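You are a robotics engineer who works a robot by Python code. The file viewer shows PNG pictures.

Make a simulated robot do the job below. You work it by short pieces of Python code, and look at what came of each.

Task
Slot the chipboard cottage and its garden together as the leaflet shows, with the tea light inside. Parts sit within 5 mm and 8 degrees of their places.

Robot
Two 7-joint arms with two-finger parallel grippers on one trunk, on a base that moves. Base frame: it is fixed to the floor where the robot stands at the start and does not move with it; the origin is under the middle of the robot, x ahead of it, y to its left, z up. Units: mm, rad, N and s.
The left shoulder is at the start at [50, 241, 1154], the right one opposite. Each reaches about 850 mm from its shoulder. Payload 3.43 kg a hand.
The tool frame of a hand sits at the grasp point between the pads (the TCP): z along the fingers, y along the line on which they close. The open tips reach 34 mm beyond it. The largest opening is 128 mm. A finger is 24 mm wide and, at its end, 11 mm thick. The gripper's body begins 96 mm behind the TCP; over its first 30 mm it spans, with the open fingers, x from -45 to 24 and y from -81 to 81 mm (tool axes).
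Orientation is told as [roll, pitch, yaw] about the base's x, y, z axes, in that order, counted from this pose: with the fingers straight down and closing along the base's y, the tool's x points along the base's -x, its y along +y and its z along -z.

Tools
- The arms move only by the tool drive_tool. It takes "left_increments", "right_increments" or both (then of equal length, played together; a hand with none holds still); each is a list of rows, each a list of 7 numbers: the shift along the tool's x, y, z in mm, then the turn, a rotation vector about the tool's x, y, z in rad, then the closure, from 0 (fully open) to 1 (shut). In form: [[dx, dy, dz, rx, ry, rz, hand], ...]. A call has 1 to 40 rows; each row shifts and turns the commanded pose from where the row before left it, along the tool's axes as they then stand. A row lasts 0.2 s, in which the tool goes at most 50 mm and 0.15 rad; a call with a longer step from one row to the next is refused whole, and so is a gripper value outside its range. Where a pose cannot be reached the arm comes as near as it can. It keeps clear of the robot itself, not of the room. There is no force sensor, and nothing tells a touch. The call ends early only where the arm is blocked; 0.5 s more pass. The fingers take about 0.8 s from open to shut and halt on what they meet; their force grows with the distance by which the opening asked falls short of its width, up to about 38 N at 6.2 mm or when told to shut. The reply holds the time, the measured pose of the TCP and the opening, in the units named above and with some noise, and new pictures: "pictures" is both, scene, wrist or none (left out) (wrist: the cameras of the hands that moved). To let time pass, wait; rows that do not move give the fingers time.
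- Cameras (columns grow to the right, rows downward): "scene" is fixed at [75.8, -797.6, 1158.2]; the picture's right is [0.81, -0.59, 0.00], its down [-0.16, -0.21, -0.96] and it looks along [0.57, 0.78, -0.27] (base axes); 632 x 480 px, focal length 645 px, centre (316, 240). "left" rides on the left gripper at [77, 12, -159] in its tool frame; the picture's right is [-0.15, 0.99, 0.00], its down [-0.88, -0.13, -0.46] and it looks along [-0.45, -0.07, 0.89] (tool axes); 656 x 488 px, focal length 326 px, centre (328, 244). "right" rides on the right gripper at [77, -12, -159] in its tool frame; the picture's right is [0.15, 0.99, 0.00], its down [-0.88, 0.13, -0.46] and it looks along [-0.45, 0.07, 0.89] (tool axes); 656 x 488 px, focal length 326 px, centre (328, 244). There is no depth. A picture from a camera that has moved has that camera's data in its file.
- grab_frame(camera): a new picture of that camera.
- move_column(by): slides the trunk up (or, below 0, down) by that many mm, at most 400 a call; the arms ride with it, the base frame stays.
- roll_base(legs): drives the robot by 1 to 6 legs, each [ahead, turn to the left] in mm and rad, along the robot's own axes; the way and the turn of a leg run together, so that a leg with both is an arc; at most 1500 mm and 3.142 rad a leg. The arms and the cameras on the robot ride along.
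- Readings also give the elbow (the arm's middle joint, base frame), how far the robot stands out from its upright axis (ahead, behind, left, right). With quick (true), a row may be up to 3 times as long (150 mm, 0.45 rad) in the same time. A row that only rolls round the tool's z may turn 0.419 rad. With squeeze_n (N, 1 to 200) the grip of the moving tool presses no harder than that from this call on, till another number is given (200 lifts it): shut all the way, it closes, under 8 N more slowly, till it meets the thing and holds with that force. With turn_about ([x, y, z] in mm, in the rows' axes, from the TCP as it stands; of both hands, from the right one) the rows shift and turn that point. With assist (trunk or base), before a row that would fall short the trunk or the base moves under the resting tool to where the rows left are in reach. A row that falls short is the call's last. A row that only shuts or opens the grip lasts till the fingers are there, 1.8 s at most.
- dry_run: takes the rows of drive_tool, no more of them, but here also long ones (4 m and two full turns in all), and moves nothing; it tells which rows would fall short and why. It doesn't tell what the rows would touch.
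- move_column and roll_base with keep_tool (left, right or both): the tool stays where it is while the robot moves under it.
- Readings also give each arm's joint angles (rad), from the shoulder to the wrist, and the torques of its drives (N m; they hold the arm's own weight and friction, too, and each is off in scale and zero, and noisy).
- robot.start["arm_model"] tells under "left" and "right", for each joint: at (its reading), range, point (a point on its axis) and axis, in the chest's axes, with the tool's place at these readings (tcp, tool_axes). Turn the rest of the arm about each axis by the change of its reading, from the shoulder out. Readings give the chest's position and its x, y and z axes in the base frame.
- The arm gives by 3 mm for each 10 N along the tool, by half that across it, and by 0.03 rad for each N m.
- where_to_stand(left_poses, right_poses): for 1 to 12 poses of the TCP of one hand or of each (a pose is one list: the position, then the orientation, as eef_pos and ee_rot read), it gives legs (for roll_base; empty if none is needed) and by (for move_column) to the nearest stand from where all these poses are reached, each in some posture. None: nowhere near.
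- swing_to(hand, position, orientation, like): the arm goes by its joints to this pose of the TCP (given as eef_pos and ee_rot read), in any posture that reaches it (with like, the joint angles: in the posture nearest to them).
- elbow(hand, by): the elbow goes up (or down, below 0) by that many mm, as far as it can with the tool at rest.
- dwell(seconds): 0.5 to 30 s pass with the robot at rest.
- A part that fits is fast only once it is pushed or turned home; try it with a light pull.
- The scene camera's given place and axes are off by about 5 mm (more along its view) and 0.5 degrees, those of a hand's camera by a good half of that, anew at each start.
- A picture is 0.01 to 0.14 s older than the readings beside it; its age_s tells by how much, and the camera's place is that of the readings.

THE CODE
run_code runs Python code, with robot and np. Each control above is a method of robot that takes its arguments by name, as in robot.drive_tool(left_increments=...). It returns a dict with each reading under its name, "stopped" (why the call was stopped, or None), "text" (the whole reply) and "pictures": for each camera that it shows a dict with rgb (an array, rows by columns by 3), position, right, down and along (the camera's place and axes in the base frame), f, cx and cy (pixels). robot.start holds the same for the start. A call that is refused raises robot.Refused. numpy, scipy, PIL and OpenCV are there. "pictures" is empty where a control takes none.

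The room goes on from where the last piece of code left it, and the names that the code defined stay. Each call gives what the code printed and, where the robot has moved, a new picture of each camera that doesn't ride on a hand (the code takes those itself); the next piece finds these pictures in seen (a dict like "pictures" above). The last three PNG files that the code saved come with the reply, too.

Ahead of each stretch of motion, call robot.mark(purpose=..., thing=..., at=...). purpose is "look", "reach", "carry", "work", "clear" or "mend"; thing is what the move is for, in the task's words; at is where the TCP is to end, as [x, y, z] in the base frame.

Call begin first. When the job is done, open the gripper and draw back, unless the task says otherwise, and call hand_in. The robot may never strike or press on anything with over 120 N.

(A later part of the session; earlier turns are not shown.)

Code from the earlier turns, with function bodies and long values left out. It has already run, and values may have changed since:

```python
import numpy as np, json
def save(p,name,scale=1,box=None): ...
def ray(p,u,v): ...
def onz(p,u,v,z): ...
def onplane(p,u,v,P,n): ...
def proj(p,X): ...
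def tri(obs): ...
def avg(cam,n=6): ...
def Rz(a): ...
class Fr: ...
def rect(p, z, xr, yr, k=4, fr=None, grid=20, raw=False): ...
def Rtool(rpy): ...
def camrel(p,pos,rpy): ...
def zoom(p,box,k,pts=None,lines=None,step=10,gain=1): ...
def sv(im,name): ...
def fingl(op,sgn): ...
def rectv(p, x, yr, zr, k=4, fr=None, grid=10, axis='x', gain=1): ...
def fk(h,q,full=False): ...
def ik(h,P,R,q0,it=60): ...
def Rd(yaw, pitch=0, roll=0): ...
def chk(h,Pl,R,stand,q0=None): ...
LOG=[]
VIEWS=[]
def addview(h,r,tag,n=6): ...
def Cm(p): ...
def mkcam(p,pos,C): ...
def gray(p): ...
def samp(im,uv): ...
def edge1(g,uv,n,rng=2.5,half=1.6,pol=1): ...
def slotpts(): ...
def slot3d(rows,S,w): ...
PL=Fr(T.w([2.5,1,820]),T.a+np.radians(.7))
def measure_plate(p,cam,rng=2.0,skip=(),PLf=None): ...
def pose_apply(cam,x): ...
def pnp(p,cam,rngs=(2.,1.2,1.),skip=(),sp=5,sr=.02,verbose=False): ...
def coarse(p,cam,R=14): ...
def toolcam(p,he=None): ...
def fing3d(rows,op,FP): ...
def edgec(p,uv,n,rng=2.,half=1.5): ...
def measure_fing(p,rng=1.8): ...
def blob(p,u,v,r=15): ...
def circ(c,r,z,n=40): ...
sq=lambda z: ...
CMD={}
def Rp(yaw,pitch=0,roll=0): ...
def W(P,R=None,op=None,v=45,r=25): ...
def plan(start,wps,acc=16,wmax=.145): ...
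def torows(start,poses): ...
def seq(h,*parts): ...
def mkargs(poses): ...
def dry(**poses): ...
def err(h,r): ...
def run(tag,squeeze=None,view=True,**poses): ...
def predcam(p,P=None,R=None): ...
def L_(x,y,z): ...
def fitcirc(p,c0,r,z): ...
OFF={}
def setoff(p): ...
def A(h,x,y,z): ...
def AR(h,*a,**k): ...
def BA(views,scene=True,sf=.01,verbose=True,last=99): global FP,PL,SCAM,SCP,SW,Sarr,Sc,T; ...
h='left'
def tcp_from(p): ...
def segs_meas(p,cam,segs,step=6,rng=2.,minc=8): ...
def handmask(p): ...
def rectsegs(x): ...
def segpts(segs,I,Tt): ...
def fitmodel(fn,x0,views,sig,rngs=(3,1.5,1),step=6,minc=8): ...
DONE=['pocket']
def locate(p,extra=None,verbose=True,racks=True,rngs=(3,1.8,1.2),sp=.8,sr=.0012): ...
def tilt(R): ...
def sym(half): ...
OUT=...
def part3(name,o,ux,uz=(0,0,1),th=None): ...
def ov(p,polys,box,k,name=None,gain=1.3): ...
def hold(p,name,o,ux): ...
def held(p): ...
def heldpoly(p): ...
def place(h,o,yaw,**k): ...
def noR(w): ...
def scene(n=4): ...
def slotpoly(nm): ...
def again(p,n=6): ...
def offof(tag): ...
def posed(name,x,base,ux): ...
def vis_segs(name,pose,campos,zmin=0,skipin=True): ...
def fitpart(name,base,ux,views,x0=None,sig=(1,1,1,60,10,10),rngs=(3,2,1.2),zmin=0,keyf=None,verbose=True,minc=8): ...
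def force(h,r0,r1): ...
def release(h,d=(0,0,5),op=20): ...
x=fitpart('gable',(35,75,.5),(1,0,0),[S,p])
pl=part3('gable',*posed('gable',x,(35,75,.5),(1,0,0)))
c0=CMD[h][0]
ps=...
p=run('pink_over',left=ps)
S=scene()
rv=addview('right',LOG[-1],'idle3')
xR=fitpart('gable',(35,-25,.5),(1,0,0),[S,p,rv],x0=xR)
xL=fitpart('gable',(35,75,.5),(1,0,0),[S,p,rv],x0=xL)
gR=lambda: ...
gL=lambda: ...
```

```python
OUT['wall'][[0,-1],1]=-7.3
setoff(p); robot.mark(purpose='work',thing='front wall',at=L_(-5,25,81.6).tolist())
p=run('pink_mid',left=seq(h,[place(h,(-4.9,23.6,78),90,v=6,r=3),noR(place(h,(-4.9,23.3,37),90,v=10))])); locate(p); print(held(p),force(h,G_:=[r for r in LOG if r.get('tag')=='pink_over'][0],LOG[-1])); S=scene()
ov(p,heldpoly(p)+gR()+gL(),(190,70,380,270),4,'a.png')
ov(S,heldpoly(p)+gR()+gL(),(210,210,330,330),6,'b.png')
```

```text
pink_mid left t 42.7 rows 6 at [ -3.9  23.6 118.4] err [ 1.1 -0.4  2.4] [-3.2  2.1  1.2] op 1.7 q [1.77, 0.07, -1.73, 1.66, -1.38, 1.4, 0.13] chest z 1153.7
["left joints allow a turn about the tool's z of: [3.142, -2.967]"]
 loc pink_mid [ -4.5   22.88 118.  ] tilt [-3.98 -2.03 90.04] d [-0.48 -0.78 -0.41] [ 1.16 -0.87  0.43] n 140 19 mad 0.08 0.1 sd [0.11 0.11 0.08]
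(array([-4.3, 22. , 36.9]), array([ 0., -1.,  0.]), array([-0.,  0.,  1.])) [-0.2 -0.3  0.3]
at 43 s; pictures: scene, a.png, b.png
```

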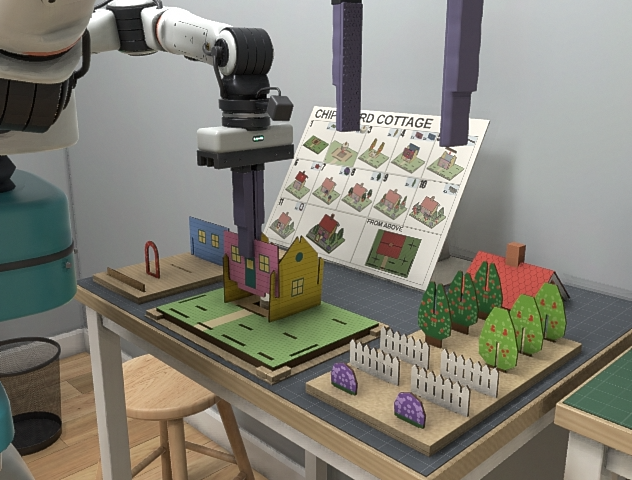

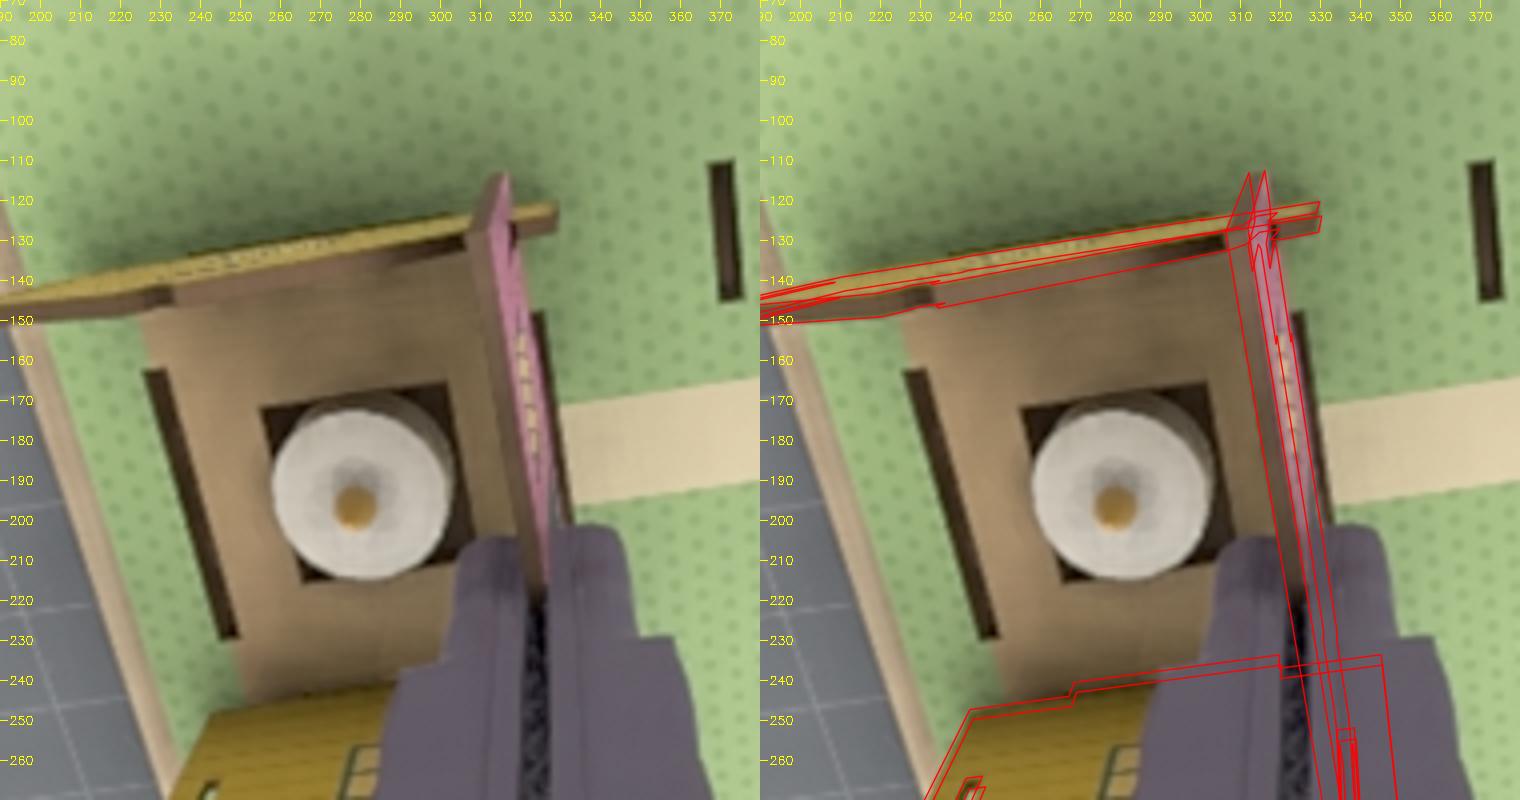

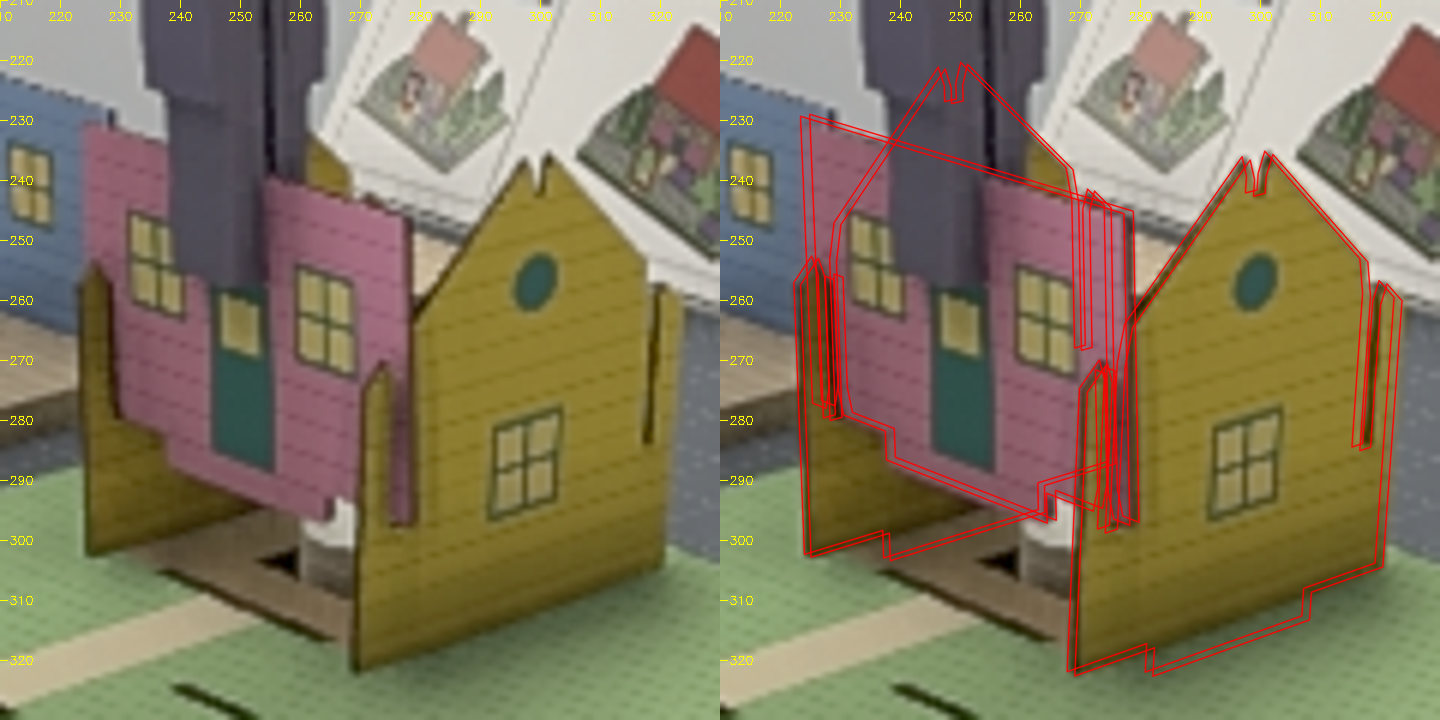

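```python
def relw(p,o,**k):
    "way point that brings the held part's origin to o, keeping the commanded rotation"
    return W(p['cmd'][0]+Rz(PL.a)@(np.array(o,float)-held(p)[0]),**k)
free=LOG[-1]
p=run('pink_in',left=seq(h,[relw(p,(-4.7,23.2,35),v=2,r=.5),relw(p,(-4.8,23.4,31),v=3,r=1),relw(p,(-4.9,24.4,26),v=4,r=1),relw(p,(-5,25,14),v=7,r=2),relw(p,(-5,25,-7),v=5.5)])); locate(p); print(held(p),force(h,free,LOG[-1])); S=scene()
xR=fitpart('gable',(35,-25,.5),(1,0,0),[S,p],x0=[0,0,0,10,0,0])
ov(p,heldpoly(p)+gR()+gL(),(170,70,380,290),3,'a.png')
ov(S,heldpoly(p)+gR()+gL(),(210,210,330,330),6,'b.png')
```

```text
pink_in left t 44.9 rows 10 at [-6.  25.2 81.3] err [-0.3 -1.7  9.2] [-0.2 -0.9  2.2] op 1.7 q [1.71, 0.06, -1.79, 1.67, -1.45, 1.35, 0.15] chest z 1154.5
["left joints allow a turn about the tool's z of: [3.142, -3.142]"]
 loc pink_in [-5.45 25.91 81.16] tilt [ 0.18 -4.52 90.11] d [ 0.44  0.78 -0.15] [ 2.22 -0.19  0.68] n 126 0 mad 0.1 None sd [0.1  0.09 0.07]
(array([-5.1, 25.4,  0.1]), array([ 0., -1.,  0.]), array([-0.,  0.,  1.])) [ 1.2  3.6 16.2]
 fit gable [ 34.96 -24.9   -0.07] lean,rock,yaw mrad [-1.93 -1.08 -2.68] [(177, 0.21), (193, 0.22)]
at 45 s; pictures: scene, a.png, b.png
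```

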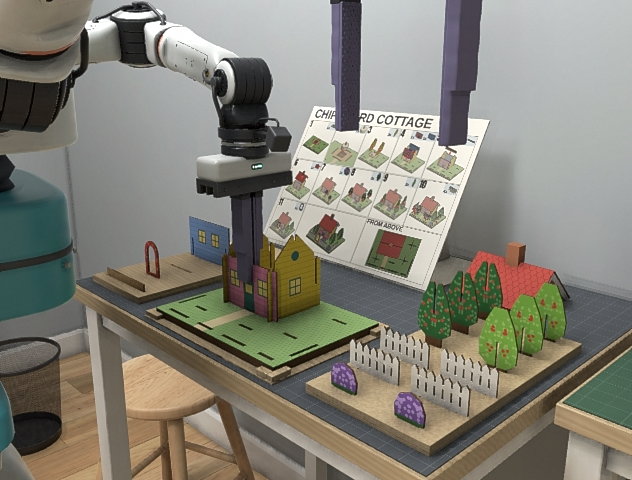

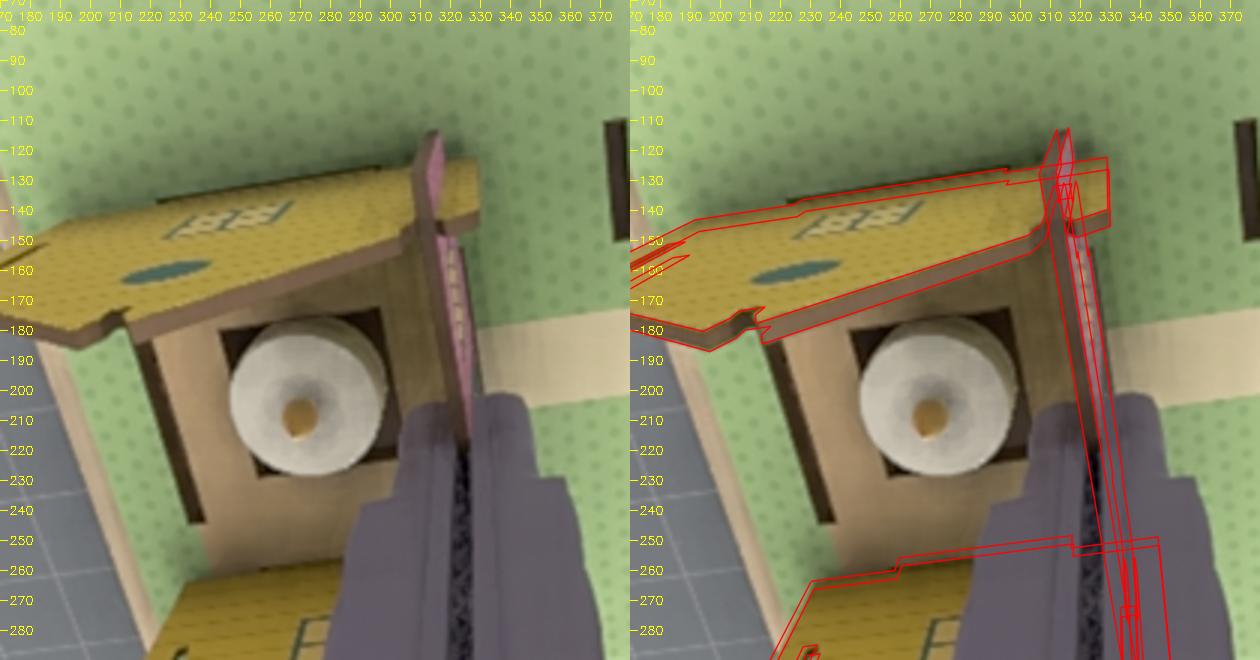

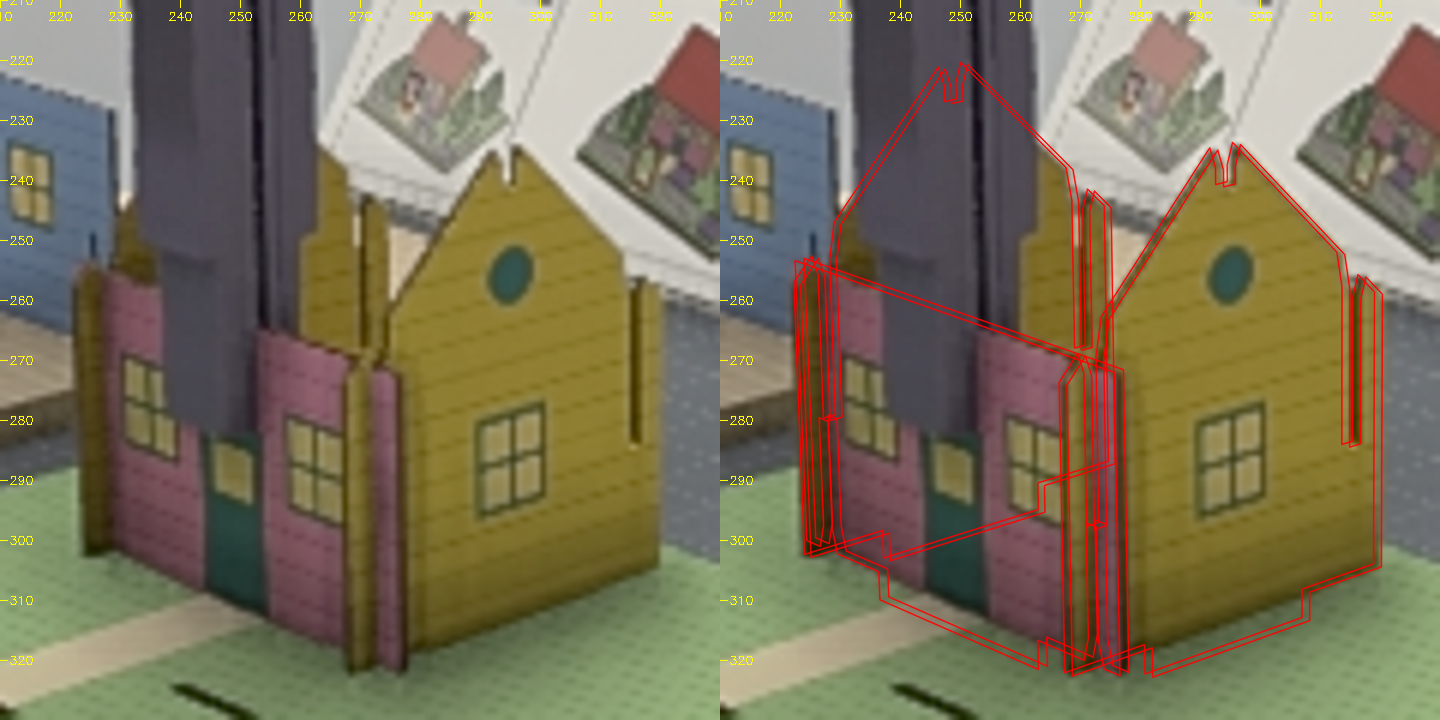

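```python
DONE.append('front')
robot.mark(purpose='clear',thing='front wall',at=L_(-5,25,82).tolist())
run('pink_rel',view=False,left=release(h,(0,.6,7.5),22))
OFF[h]=(Rz(PL.a)@[-.4,.2,0],np.eye(3))
robot.mark(purpose='reach',thing='back wall',at=L_(95,265,76).tolist())
c0=CMD[h][0]
ps=seq(h,[W(c0+[0,0,36],None,26,v=18,r=0),W(c0+[0,0,98],r=28),W(A(h,45,150,178),r=50),W(A(h,95,265,150),Rp(90),30,r=26),W(A(h,95,265,76),None,26,v=26)],0)
print([np.round(PL.l(x[0])).tolist() for x in ps])
p=run('blue_grip',left=ps); locate(p)
ov(p,part3('wall',(95,265,-2.5),(0,1,0)),(280,65,375,255),5,'a.png')
```

```text
pink_rel left t 45.8 rows 2 at [-7.5 25.9 80.5] err [-1.8 -1.6  0.9] [-0.2 -0.9  2.2] op 21.8 q [1.71, 0.07, -1.79, 1.68, -1.45, 1.35, 0.16] chest z 1153.1
["left joints allow a turn about the tool's z of: [3.142, -3.142]"]
[[-6.0, 28.0, 91.0], [-6.0, 28.0, 108.0], [-6.0, 28.0, 128.0], [-5.0, 29.0, 160.0], [8.0, 61.0, 178.0], [24.0, 100.0, 178.0], [40.0, 140.0, 176.0], [57.0, 178.0, 171.0], [74.0, 217.0, 162.0], [88.0, 250.0, 153.0], [94.0, 264.0, 133.0], [95.0, 265.0, 108.0], [95.0, 265.0, 86.0], [95.0, 265.0, 76.0], [95.0, 265.0, 76.0]]
blue_grip left t 49.6 rows 15 at [ 96.  264.5  76.4] err [ 1.4 -0.7  0.4] [-0.   3.   0.2] op 1.9 q [1.68, 0.79, -1.8, 1.86, -1.54, 1.41, -0.37] chest z 1155.9
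["left joints allow a turn about the tool's z of: [2.618, -3.316]"]
 loc blue_grip [ 95.3  265.36  76.61] tilt [ 0.2   2.78 90.08] d [-0.87  0.78  0.19] [ 0.23 -0.18  1.14] n 0 142 mad None 0.06 sd [0.17 0.09 0.08]
at 50 s; pictures: scene, a.png
```

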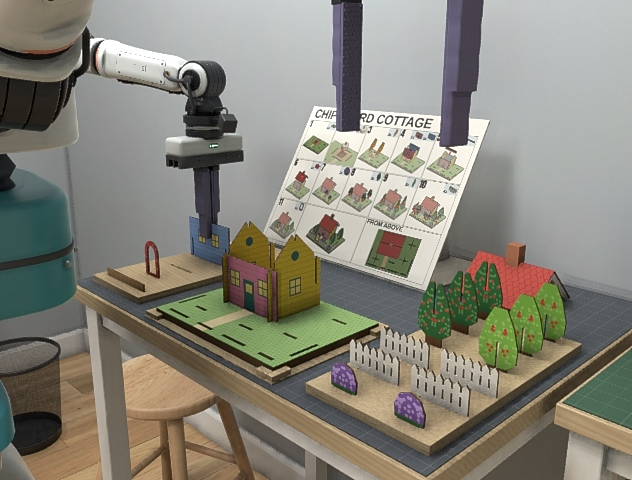

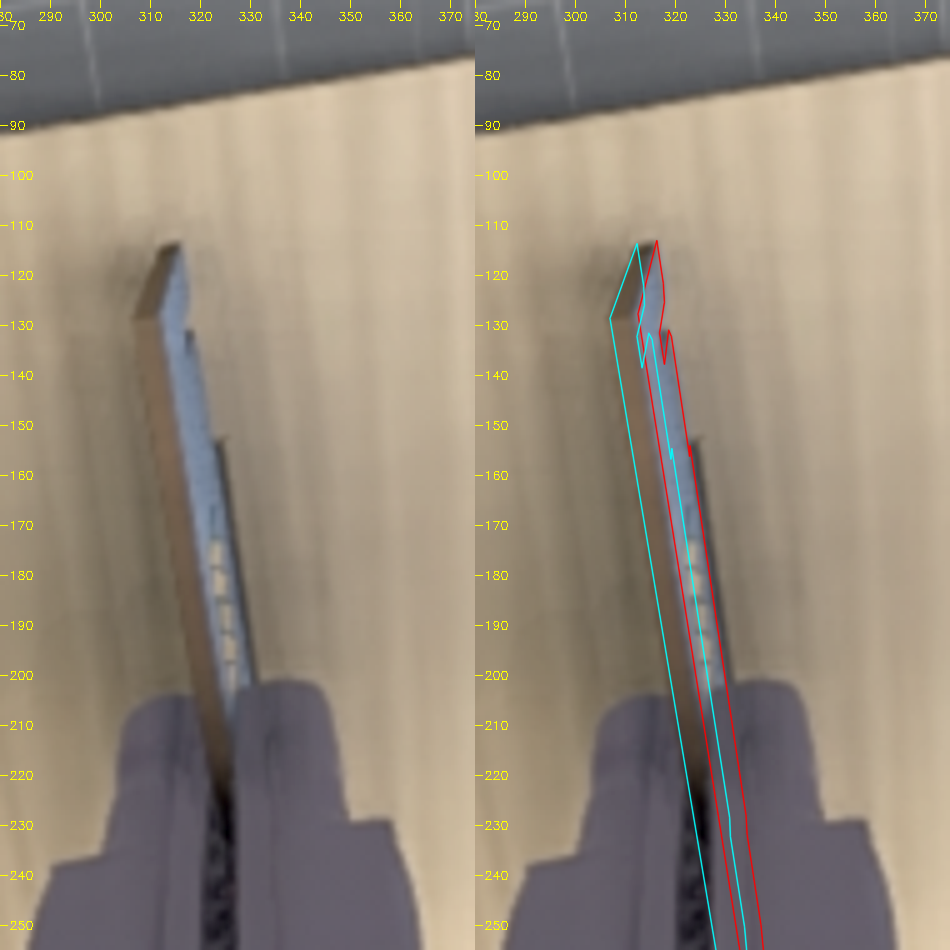

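```python
hold(p,'wall',(95,265,-2.5),(0,1,0)); c0=CMD[h][0]; OFF[h]=(Rz(PL.a)@[-.3,.4,-1],np.eye(3))
robot.mark(purpose='carry',thing='back wall',at=L_(75,25,79.6).tolist())
ps=seq(h,[W(c0+[0,0,17],v=9,r=0),W(c0+[0,0,62],CMD[h][1],r=28),place(h,(80,175,106),90,r=40),place(h,(75.5,25,106),90,r=14),noR(place(h,(75,25,84),90,v=14))])
p=run('blue_over',left=ps); locate(p); print(held(p)); S=scene()
xR=fitpart('gable',(35,-25,.5),(1,0,0),[S,p],x0=xR); xL=fitpart('gable',(35,75,.5),(1,0,0),[p],x0=xL)
ov(p,heldpoly(p)+gR()+gL(),(280,70,470,270),4,'a.png')
ov(S,heldpoly(p)+gR()+gL(),(230,170,350,310),6,'b.png')
```

```text
in hand [ 0.4  0.1 79.1] [   -0.2     2.8 -1000. ]
blue_over left t 52.4 rows 12 at [ 74.   24.3 162.4] err [-0.7 -1.4  0.3] [-0.2  3.   0.2] op 1.9 q [1.8, 0.06, -1.68, 1.37, -1.33, 1.53, -0.14] chest z 1152.5
["left joints allow a turn about the tool's z of: [2.793, -3.491]"]
 loc blue_over [ 73.32  24.73 162.84] tilt [ 2.01  1.8  90.02] d [-0.74  0.29  0.42] [ 2.16 -0.89  0.2 ] n 123 42 mad 0.1 0.13 sd [0.15 0.17 0.14]
(array([73.2, 24.5, 83.7]), array([ 0., -1., -0.]), array([ 0., -0.,  1.]))
 fit gable [ 34.63 -25.02  -0.26] lean,rock,yaw mrad [-3.52 -1.18 -3.15] [(183, 0.21), (163, 0.19)]
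 fit gable [34.65 75.16  0.28] lean,rock,yaw mrad [-2.18  2.69 -2.22] [(64, 0.34)]
at 52 s; pictures: scene, a.png, b.png
```

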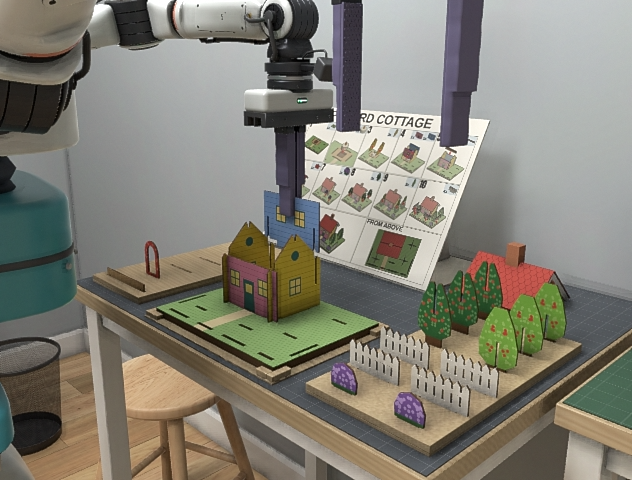

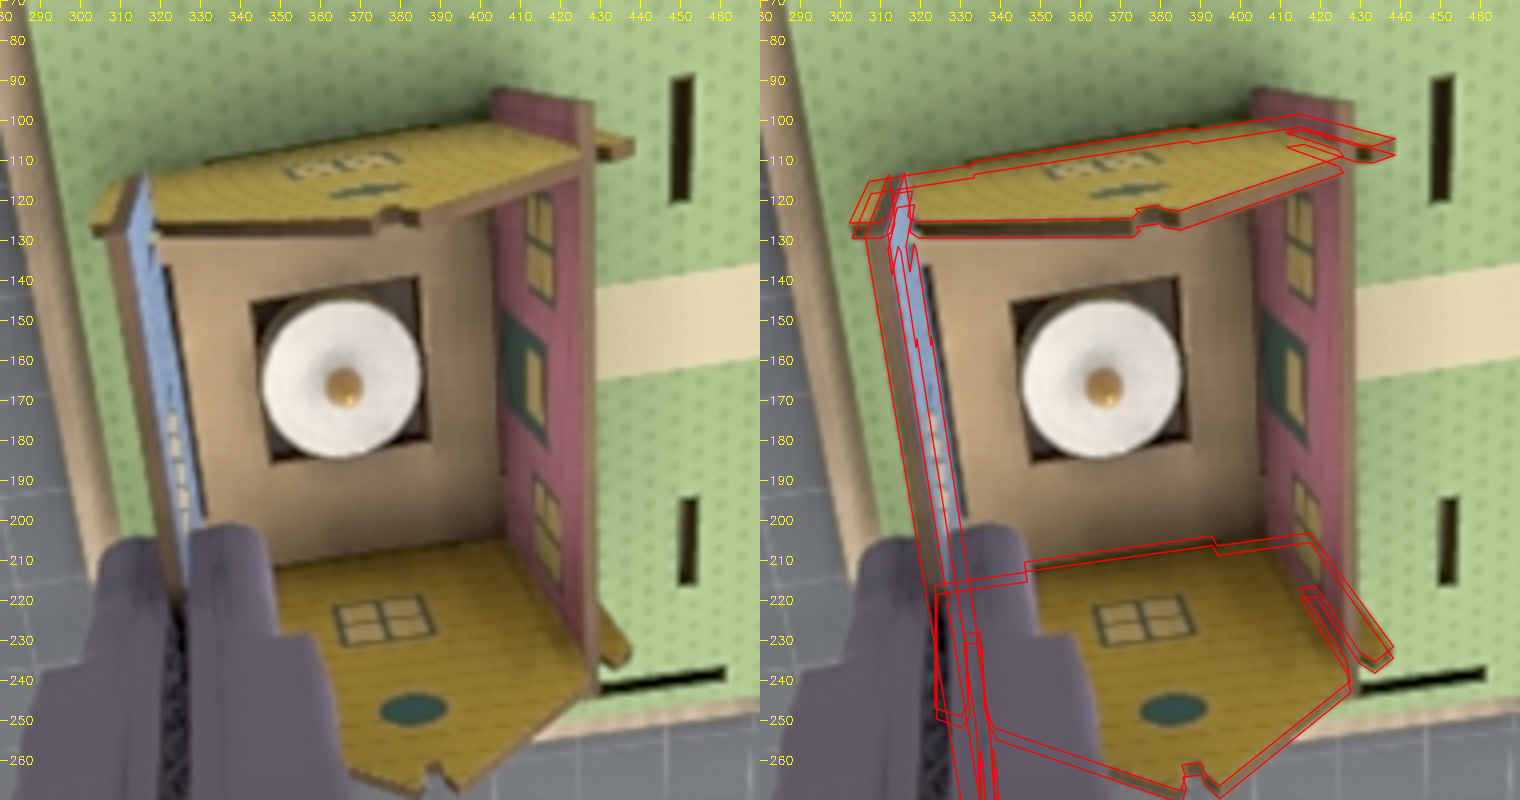

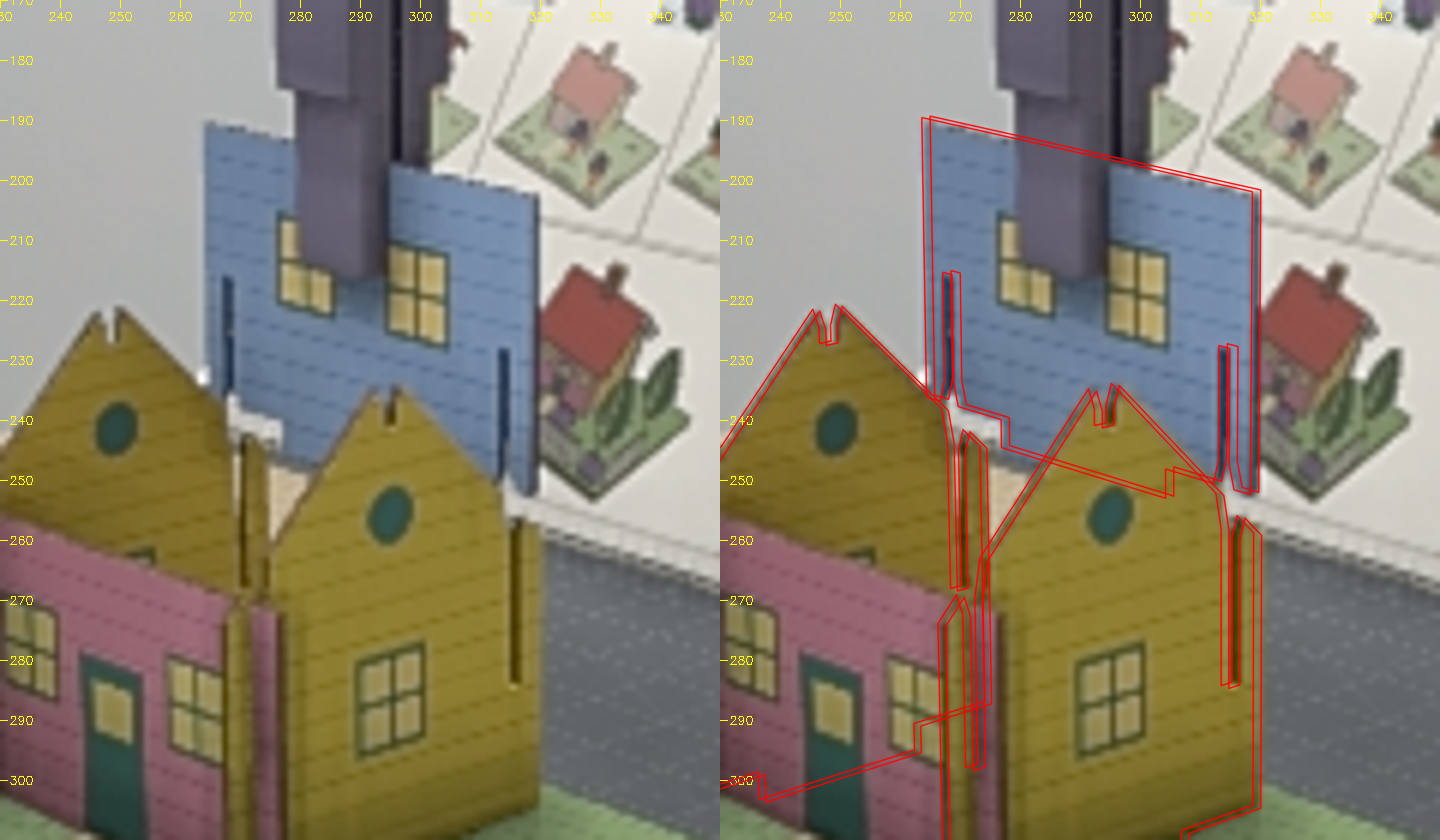

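```python
free=LOG[-1]; robot.mark(purpose='work',thing='back wall',at=L_(75,25,79.6).tolist())
p=run('blue_in',left=seq(h,[relw(p,(74.5,24.9,81),v=2.5,r=1),relw(p,(74.5,24.9,68),v=6,r=1),relw(p,(74.5,24.9,38),v=11,r=2),relw(p,(74.5,24.9,26),v=6,r=1),relw(p,(74.5,24.9,10),v=8,r=2),relw(p,(74.5,24.9,-6.5),v=5.5)])); locate(p); print(held(p),force(h,free,LOG[-1])); S=scene()
ov(p,heldpoly(p)+gR()+gL(),(280,70,500,300),3,'a.png')
ov(S,heldpoly(p)+gR()+gL(),(210,210,330,330),6,'b.png')
```

```text
blue_in left t 55.5 rows 14 at [74.9 24.4 78.7] err [-1.1 -1.8  6.8] [-0.2  3.   0.2] op 1.9 q [1.67, 0.05, -1.79, 1.38, -1.43, 1.39, -0.13] chest z 1156.0
["left joints allow a turn about the tool's z of: [2.793, -3.142]"]
 loc blue_in [75.57 25.45 79.28] tilt [ 1.61  3.2  89.99] d [0.48 1.14 0.56] [ 1.57  0.43 -0.4 ] n 95 0 mad 0.11 None sd [0.1  0.12 0.18]
(array([75.3, 25.2,  0.2]), array([-0., -1., -0.]), array([ 0., -0.,  1.])) [0.2 1.7 9.9]
at 56 s; pictures: scene, a.png, b.png
```

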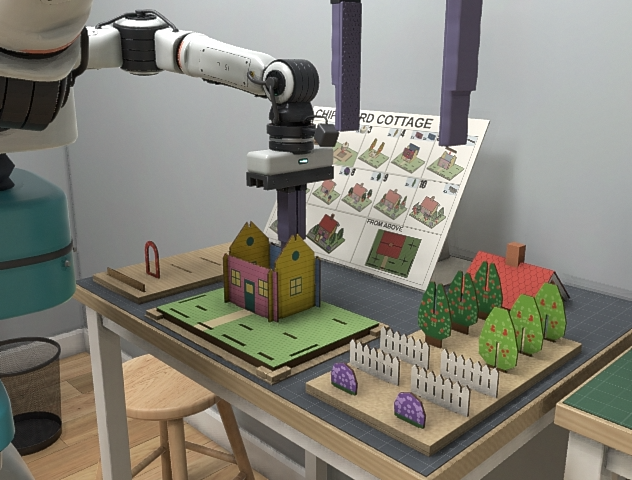

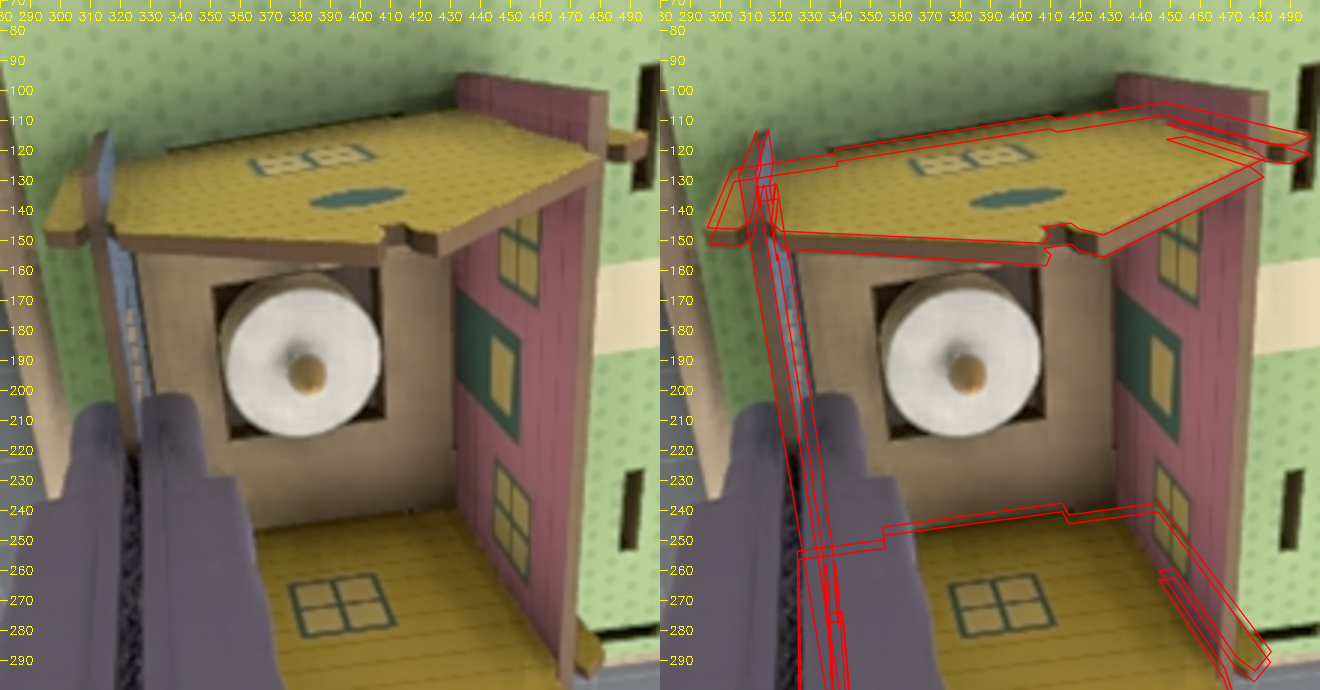

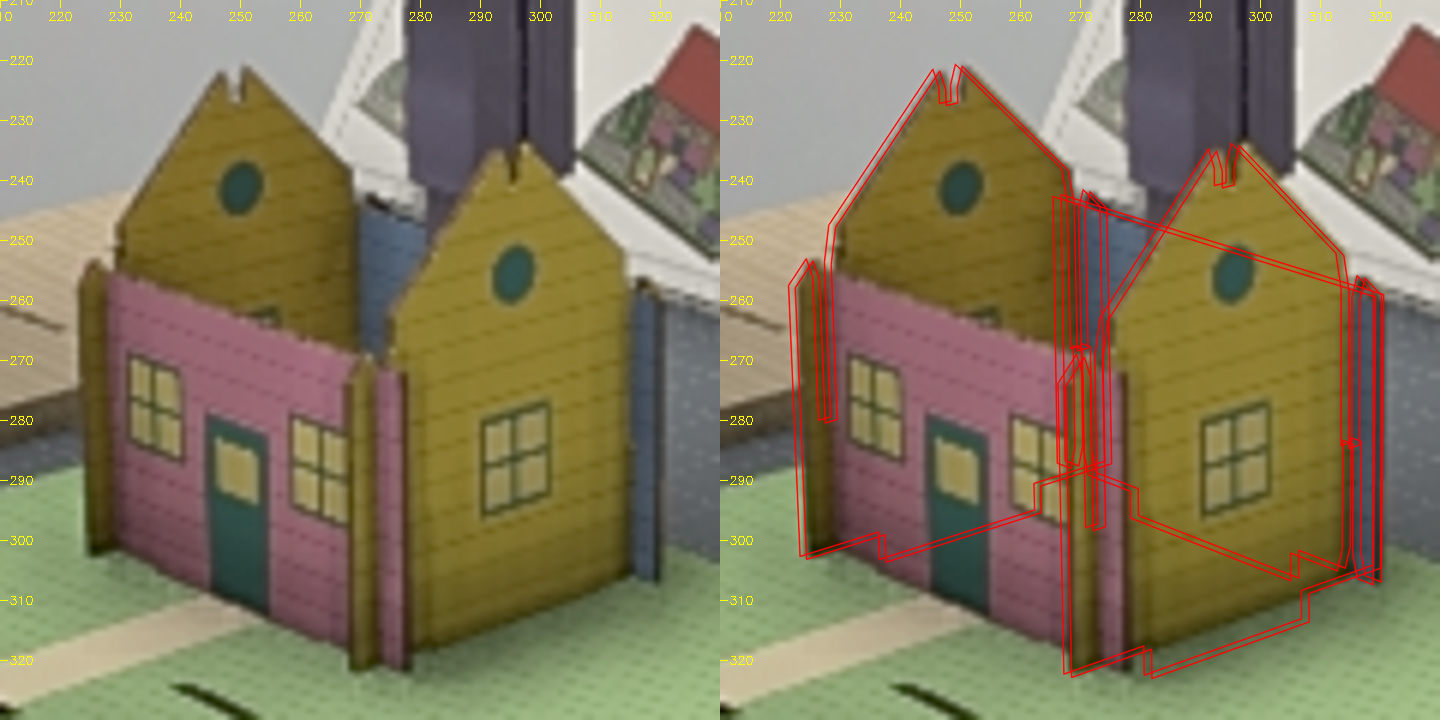

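```python
DONE.append('back')
robot.mark(purpose='clear',thing='back wall',at=L_(75,25,80).tolist())
run('blue_rel',view=False,left=release(h,(-.3,0,6.5),22))
OFF[h]=(Rz(PL.a)@[-.2,.2,0],np.eye(3))
robot.mark(purpose='reach',thing='ridge beam',at=L_(-70,265,33).tolist())
c0=CMD[h][0]
ps=seq(h,[W(c0+[0,0,36],None,26,v=18,r=0),W(c0+[0,0,98],r=28),W(A(h,15,135,175),r=50),W(A(h,-70,265,115),Rp(90),28,r=30),W(A(h,-70,265,50),None,26,v=26,r=0),W(A(h,-70,265,33),None,24,v=12)],0)
print([np.round(PL.l(x[0])).tolist() for x in ps]); r=dry(left=ps)
```

```text
blue_rel left t 56.6 rows 2 at [76.6 26.3 79.4] err [0.9 0.1 1. ] [-0.2  3.   0.2] op 21.6 q [1.67, 0.06, -1.79, 1.38, -1.43, 1.39, -0.13] chest z 1154.9
["left joints allow a turn about the tool's z of: [2.793, -3.142]"]
[[76.0, 26.0, 91.0], [76.0, 26.0, 109.0], [76.0, 26.0, 130.0], [74.0, 30.0, 166.0], [54.0, 65.0, 176.0], [32.0, 104.0, 175.0], [10.0, 142.0, 169.0], [-13.0, 178.0, 155.0], [-36.0, 213.0, 139.0], [-57.0, 246.0, 124.0], [-68.0, 262.0, 103.0], [-70.0, 265.0, 78.0], [-70.0, 265.0, 55.0], [-70.0, 265.0, 42.0], [-70.0, 265.0, 33.0], [-70.0, 265.0, 33.0]]
{'left': 16} every row is in reach
at 57 s; pictures: scene
```

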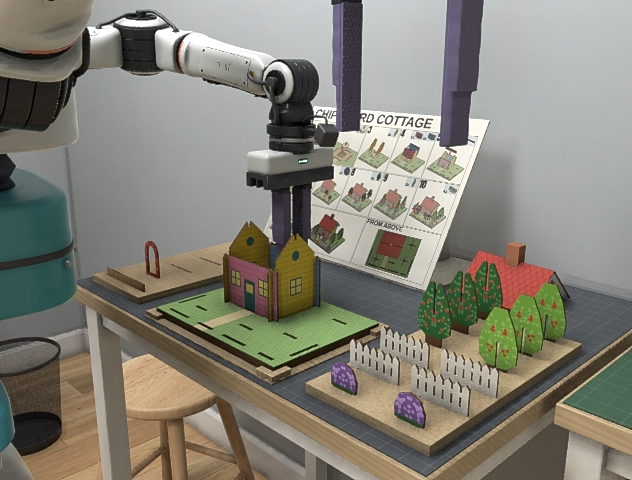

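```python
p=run('beam_grip',left=ps); locate(p); S=scene()
ov(p,part3('beam',(-70,265,-9.5),(0,1,0)),(270,65,375,255),5,'a.png')
sv(rectv(S['cam'],-71.3,(195,335),(-15,40),9),'b.png')
```

```text
beam_grip left t 60.4 rows 16 at [-69.1 265.8  32.2] err [ 1.1  0.6 -0.8] [-2.   2.  -1.8] op 1.9 q [1.64, 0.87, -1.96, 2.44, -1.8, 1.32, 0.16] chest z 1156.3
["left joints allow a turn about the tool's z of: [3.142, -2.793]"]
 loc beam_grip [-69.72 265.63  33.78] tilt [-1.75  1.09 89.96] d [-0.59 -0.3   1.57] [ 0.38 -0.87  1.15] n 0 78 mad None 0.09 sd [0.09 0.08 0.22]
at 60 s; pictures: scene, a.png, b.png
```

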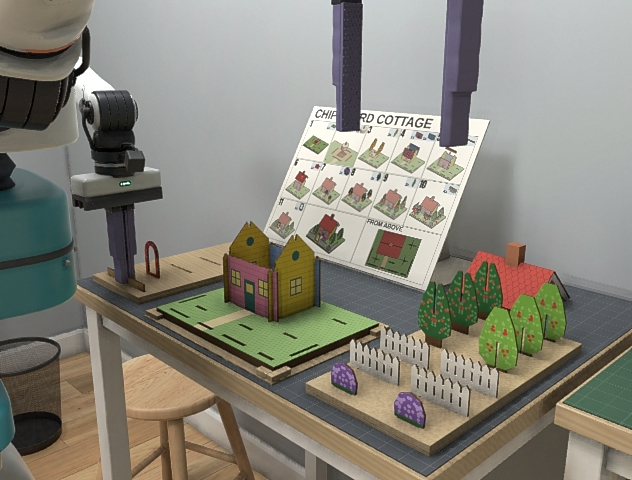

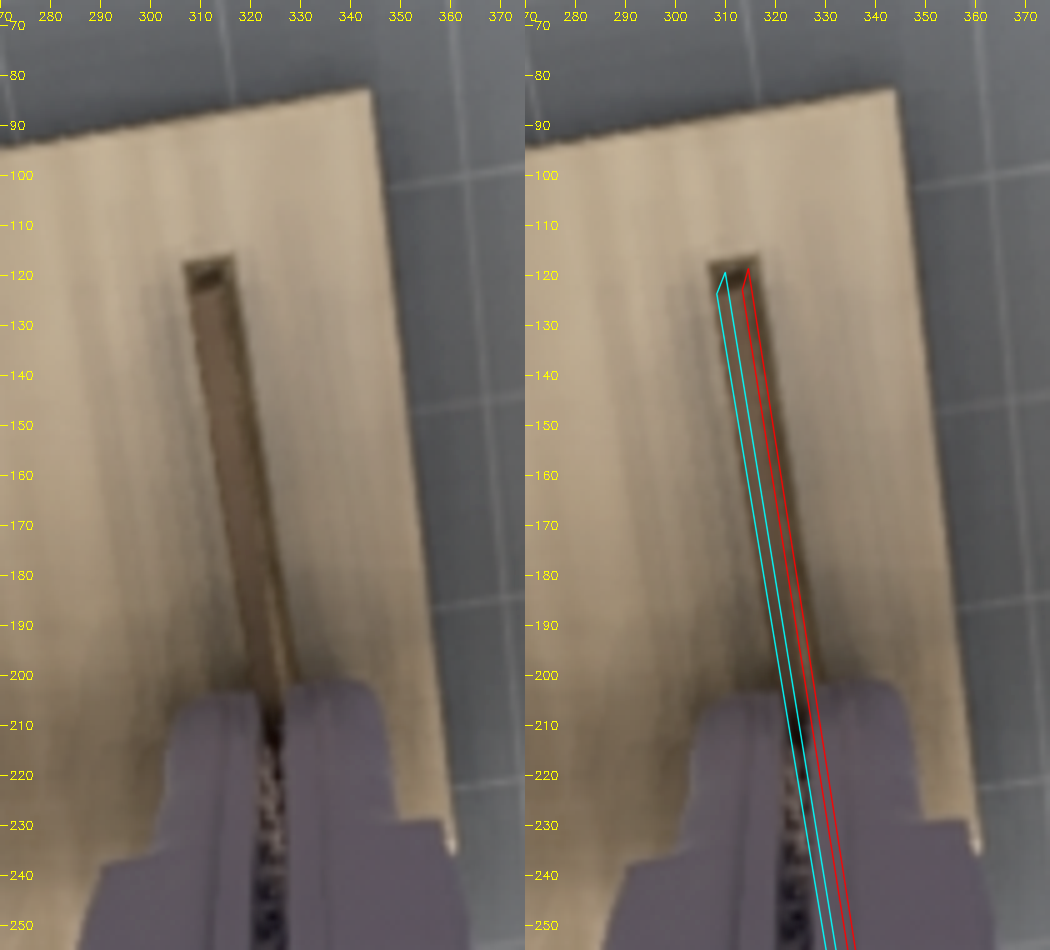

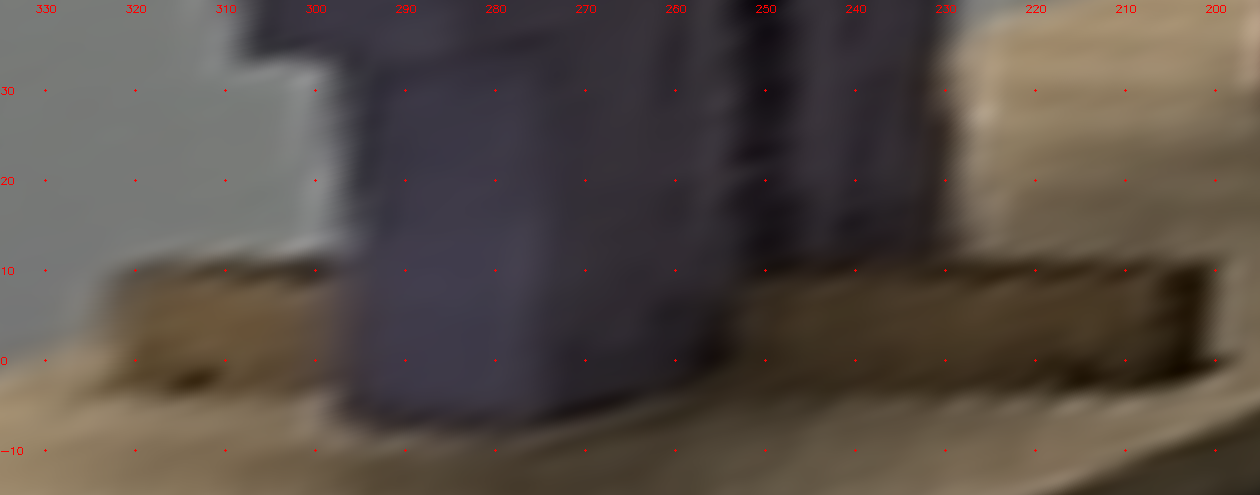

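```python
OUT['beam']=sym([(46.5,0),(48.2,4),(48.2,9),(51.8,9),(51.8,4),(53.5,0),(59,0),(59,20)])
hold(p,'beam',(-70,265,-10),(0,1,0)); c0=CMD[h][0]; OFF[h]=(Rz(PL.a)@[.3,.4,-.5],np.eye(3))
robot.mark(purpose='carry',thing='ridge beam',at=L_(35,25,141).tolist())
ps=seq(h,[W(c0+[0,0,17],v=9,r=0),W(c0+[0,0,85],CMD[h][1],r=30),place(h,(-25,170,142),90,r=40),place(h,(35,25,142),90,r=14),noR(place(h,(35,25,120),90,v=14))])
print([np.round(PL.l(x[0])).tolist() for x in ps])
p=run('beam_over',left=ps); locate(p); print(held(p)); S=scene()
xR=fitpart('gable',(35,-25,.5),(1,0,0),[S,p],x0=xR); xL=fitpart('gable',(35,75,.5),(1,0,0),[S,p],x0=xL,zmin=70)
ov(p,heldpoly(p)+gR()+gL(),(260,90,400,270),5,'a.png')
ov(S,heldpoly(p)+gR()+gL(),(230,190,320,260),8,'b.png')
sv(rectv(S['cam'],33.7,(-45,95),(95,150),9),'c.png')
```

```text
in hand [ 0.6  0.2 43.8] [    1.7     1.1 -1000. ]
[[-70.0, 265.0, 41.0], [-70.0, 265.0, 50.0], [-70.0, 265.0, 67.0], [-70.0, 264.0, 99.0], [-59.0, 243.0, 134.0], [-43.0, 210.0, 158.0], [-27.0, 174.0, 178.0], [-10.0, 135.0, 185.0], [7.0, 94.0, 185.0], [23.0, 57.0, 185.0], [32.0, 33.0, 184.0], [35.0, 26.0, 173.0], [35.0, 26.0, 163.0]]
beam_over left t 63.5 rows 13 at [ 36.   25.  163.9] err [ 0.7 -1.   0.6] [-0.3  2.   0.2] op 1.9 q [1.84, 0.08, -1.69, 1.52, -1.3, 1.49, -0.02] chest z 1154.4
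["left joints allow a turn about the tool's z of: [2.967, -3.491]"]
 loc beam_over [ 35.52  25.22 164.15] tilt [ 0.29 -0.15 89.96] d [-0.52  0.12  0.23] [ 2.57 -1.79 -0.96] n 117 42 mad 0.12 0.18 sd [0.15 0.16 0.12]
(array([ 35.5,  24.7, 120.4]), array([-0., -1., -0.]), array([-0., -0.,  1.]))
 fit gable [ 35.49 -24.91   0.02] lean,rock,yaw mrad [-1.43 -1.53  2.07] [(182, 0.32), (158, 0.21)]
 fit gable [34.93 74.81  0.77] lean,rock,yaw mrad [ 2.47 -1.15 -2.7 ] [(53, 0.52), (9, 0.15)]
at 63 s; pictures: scene, a.png, b.png, c.png
```

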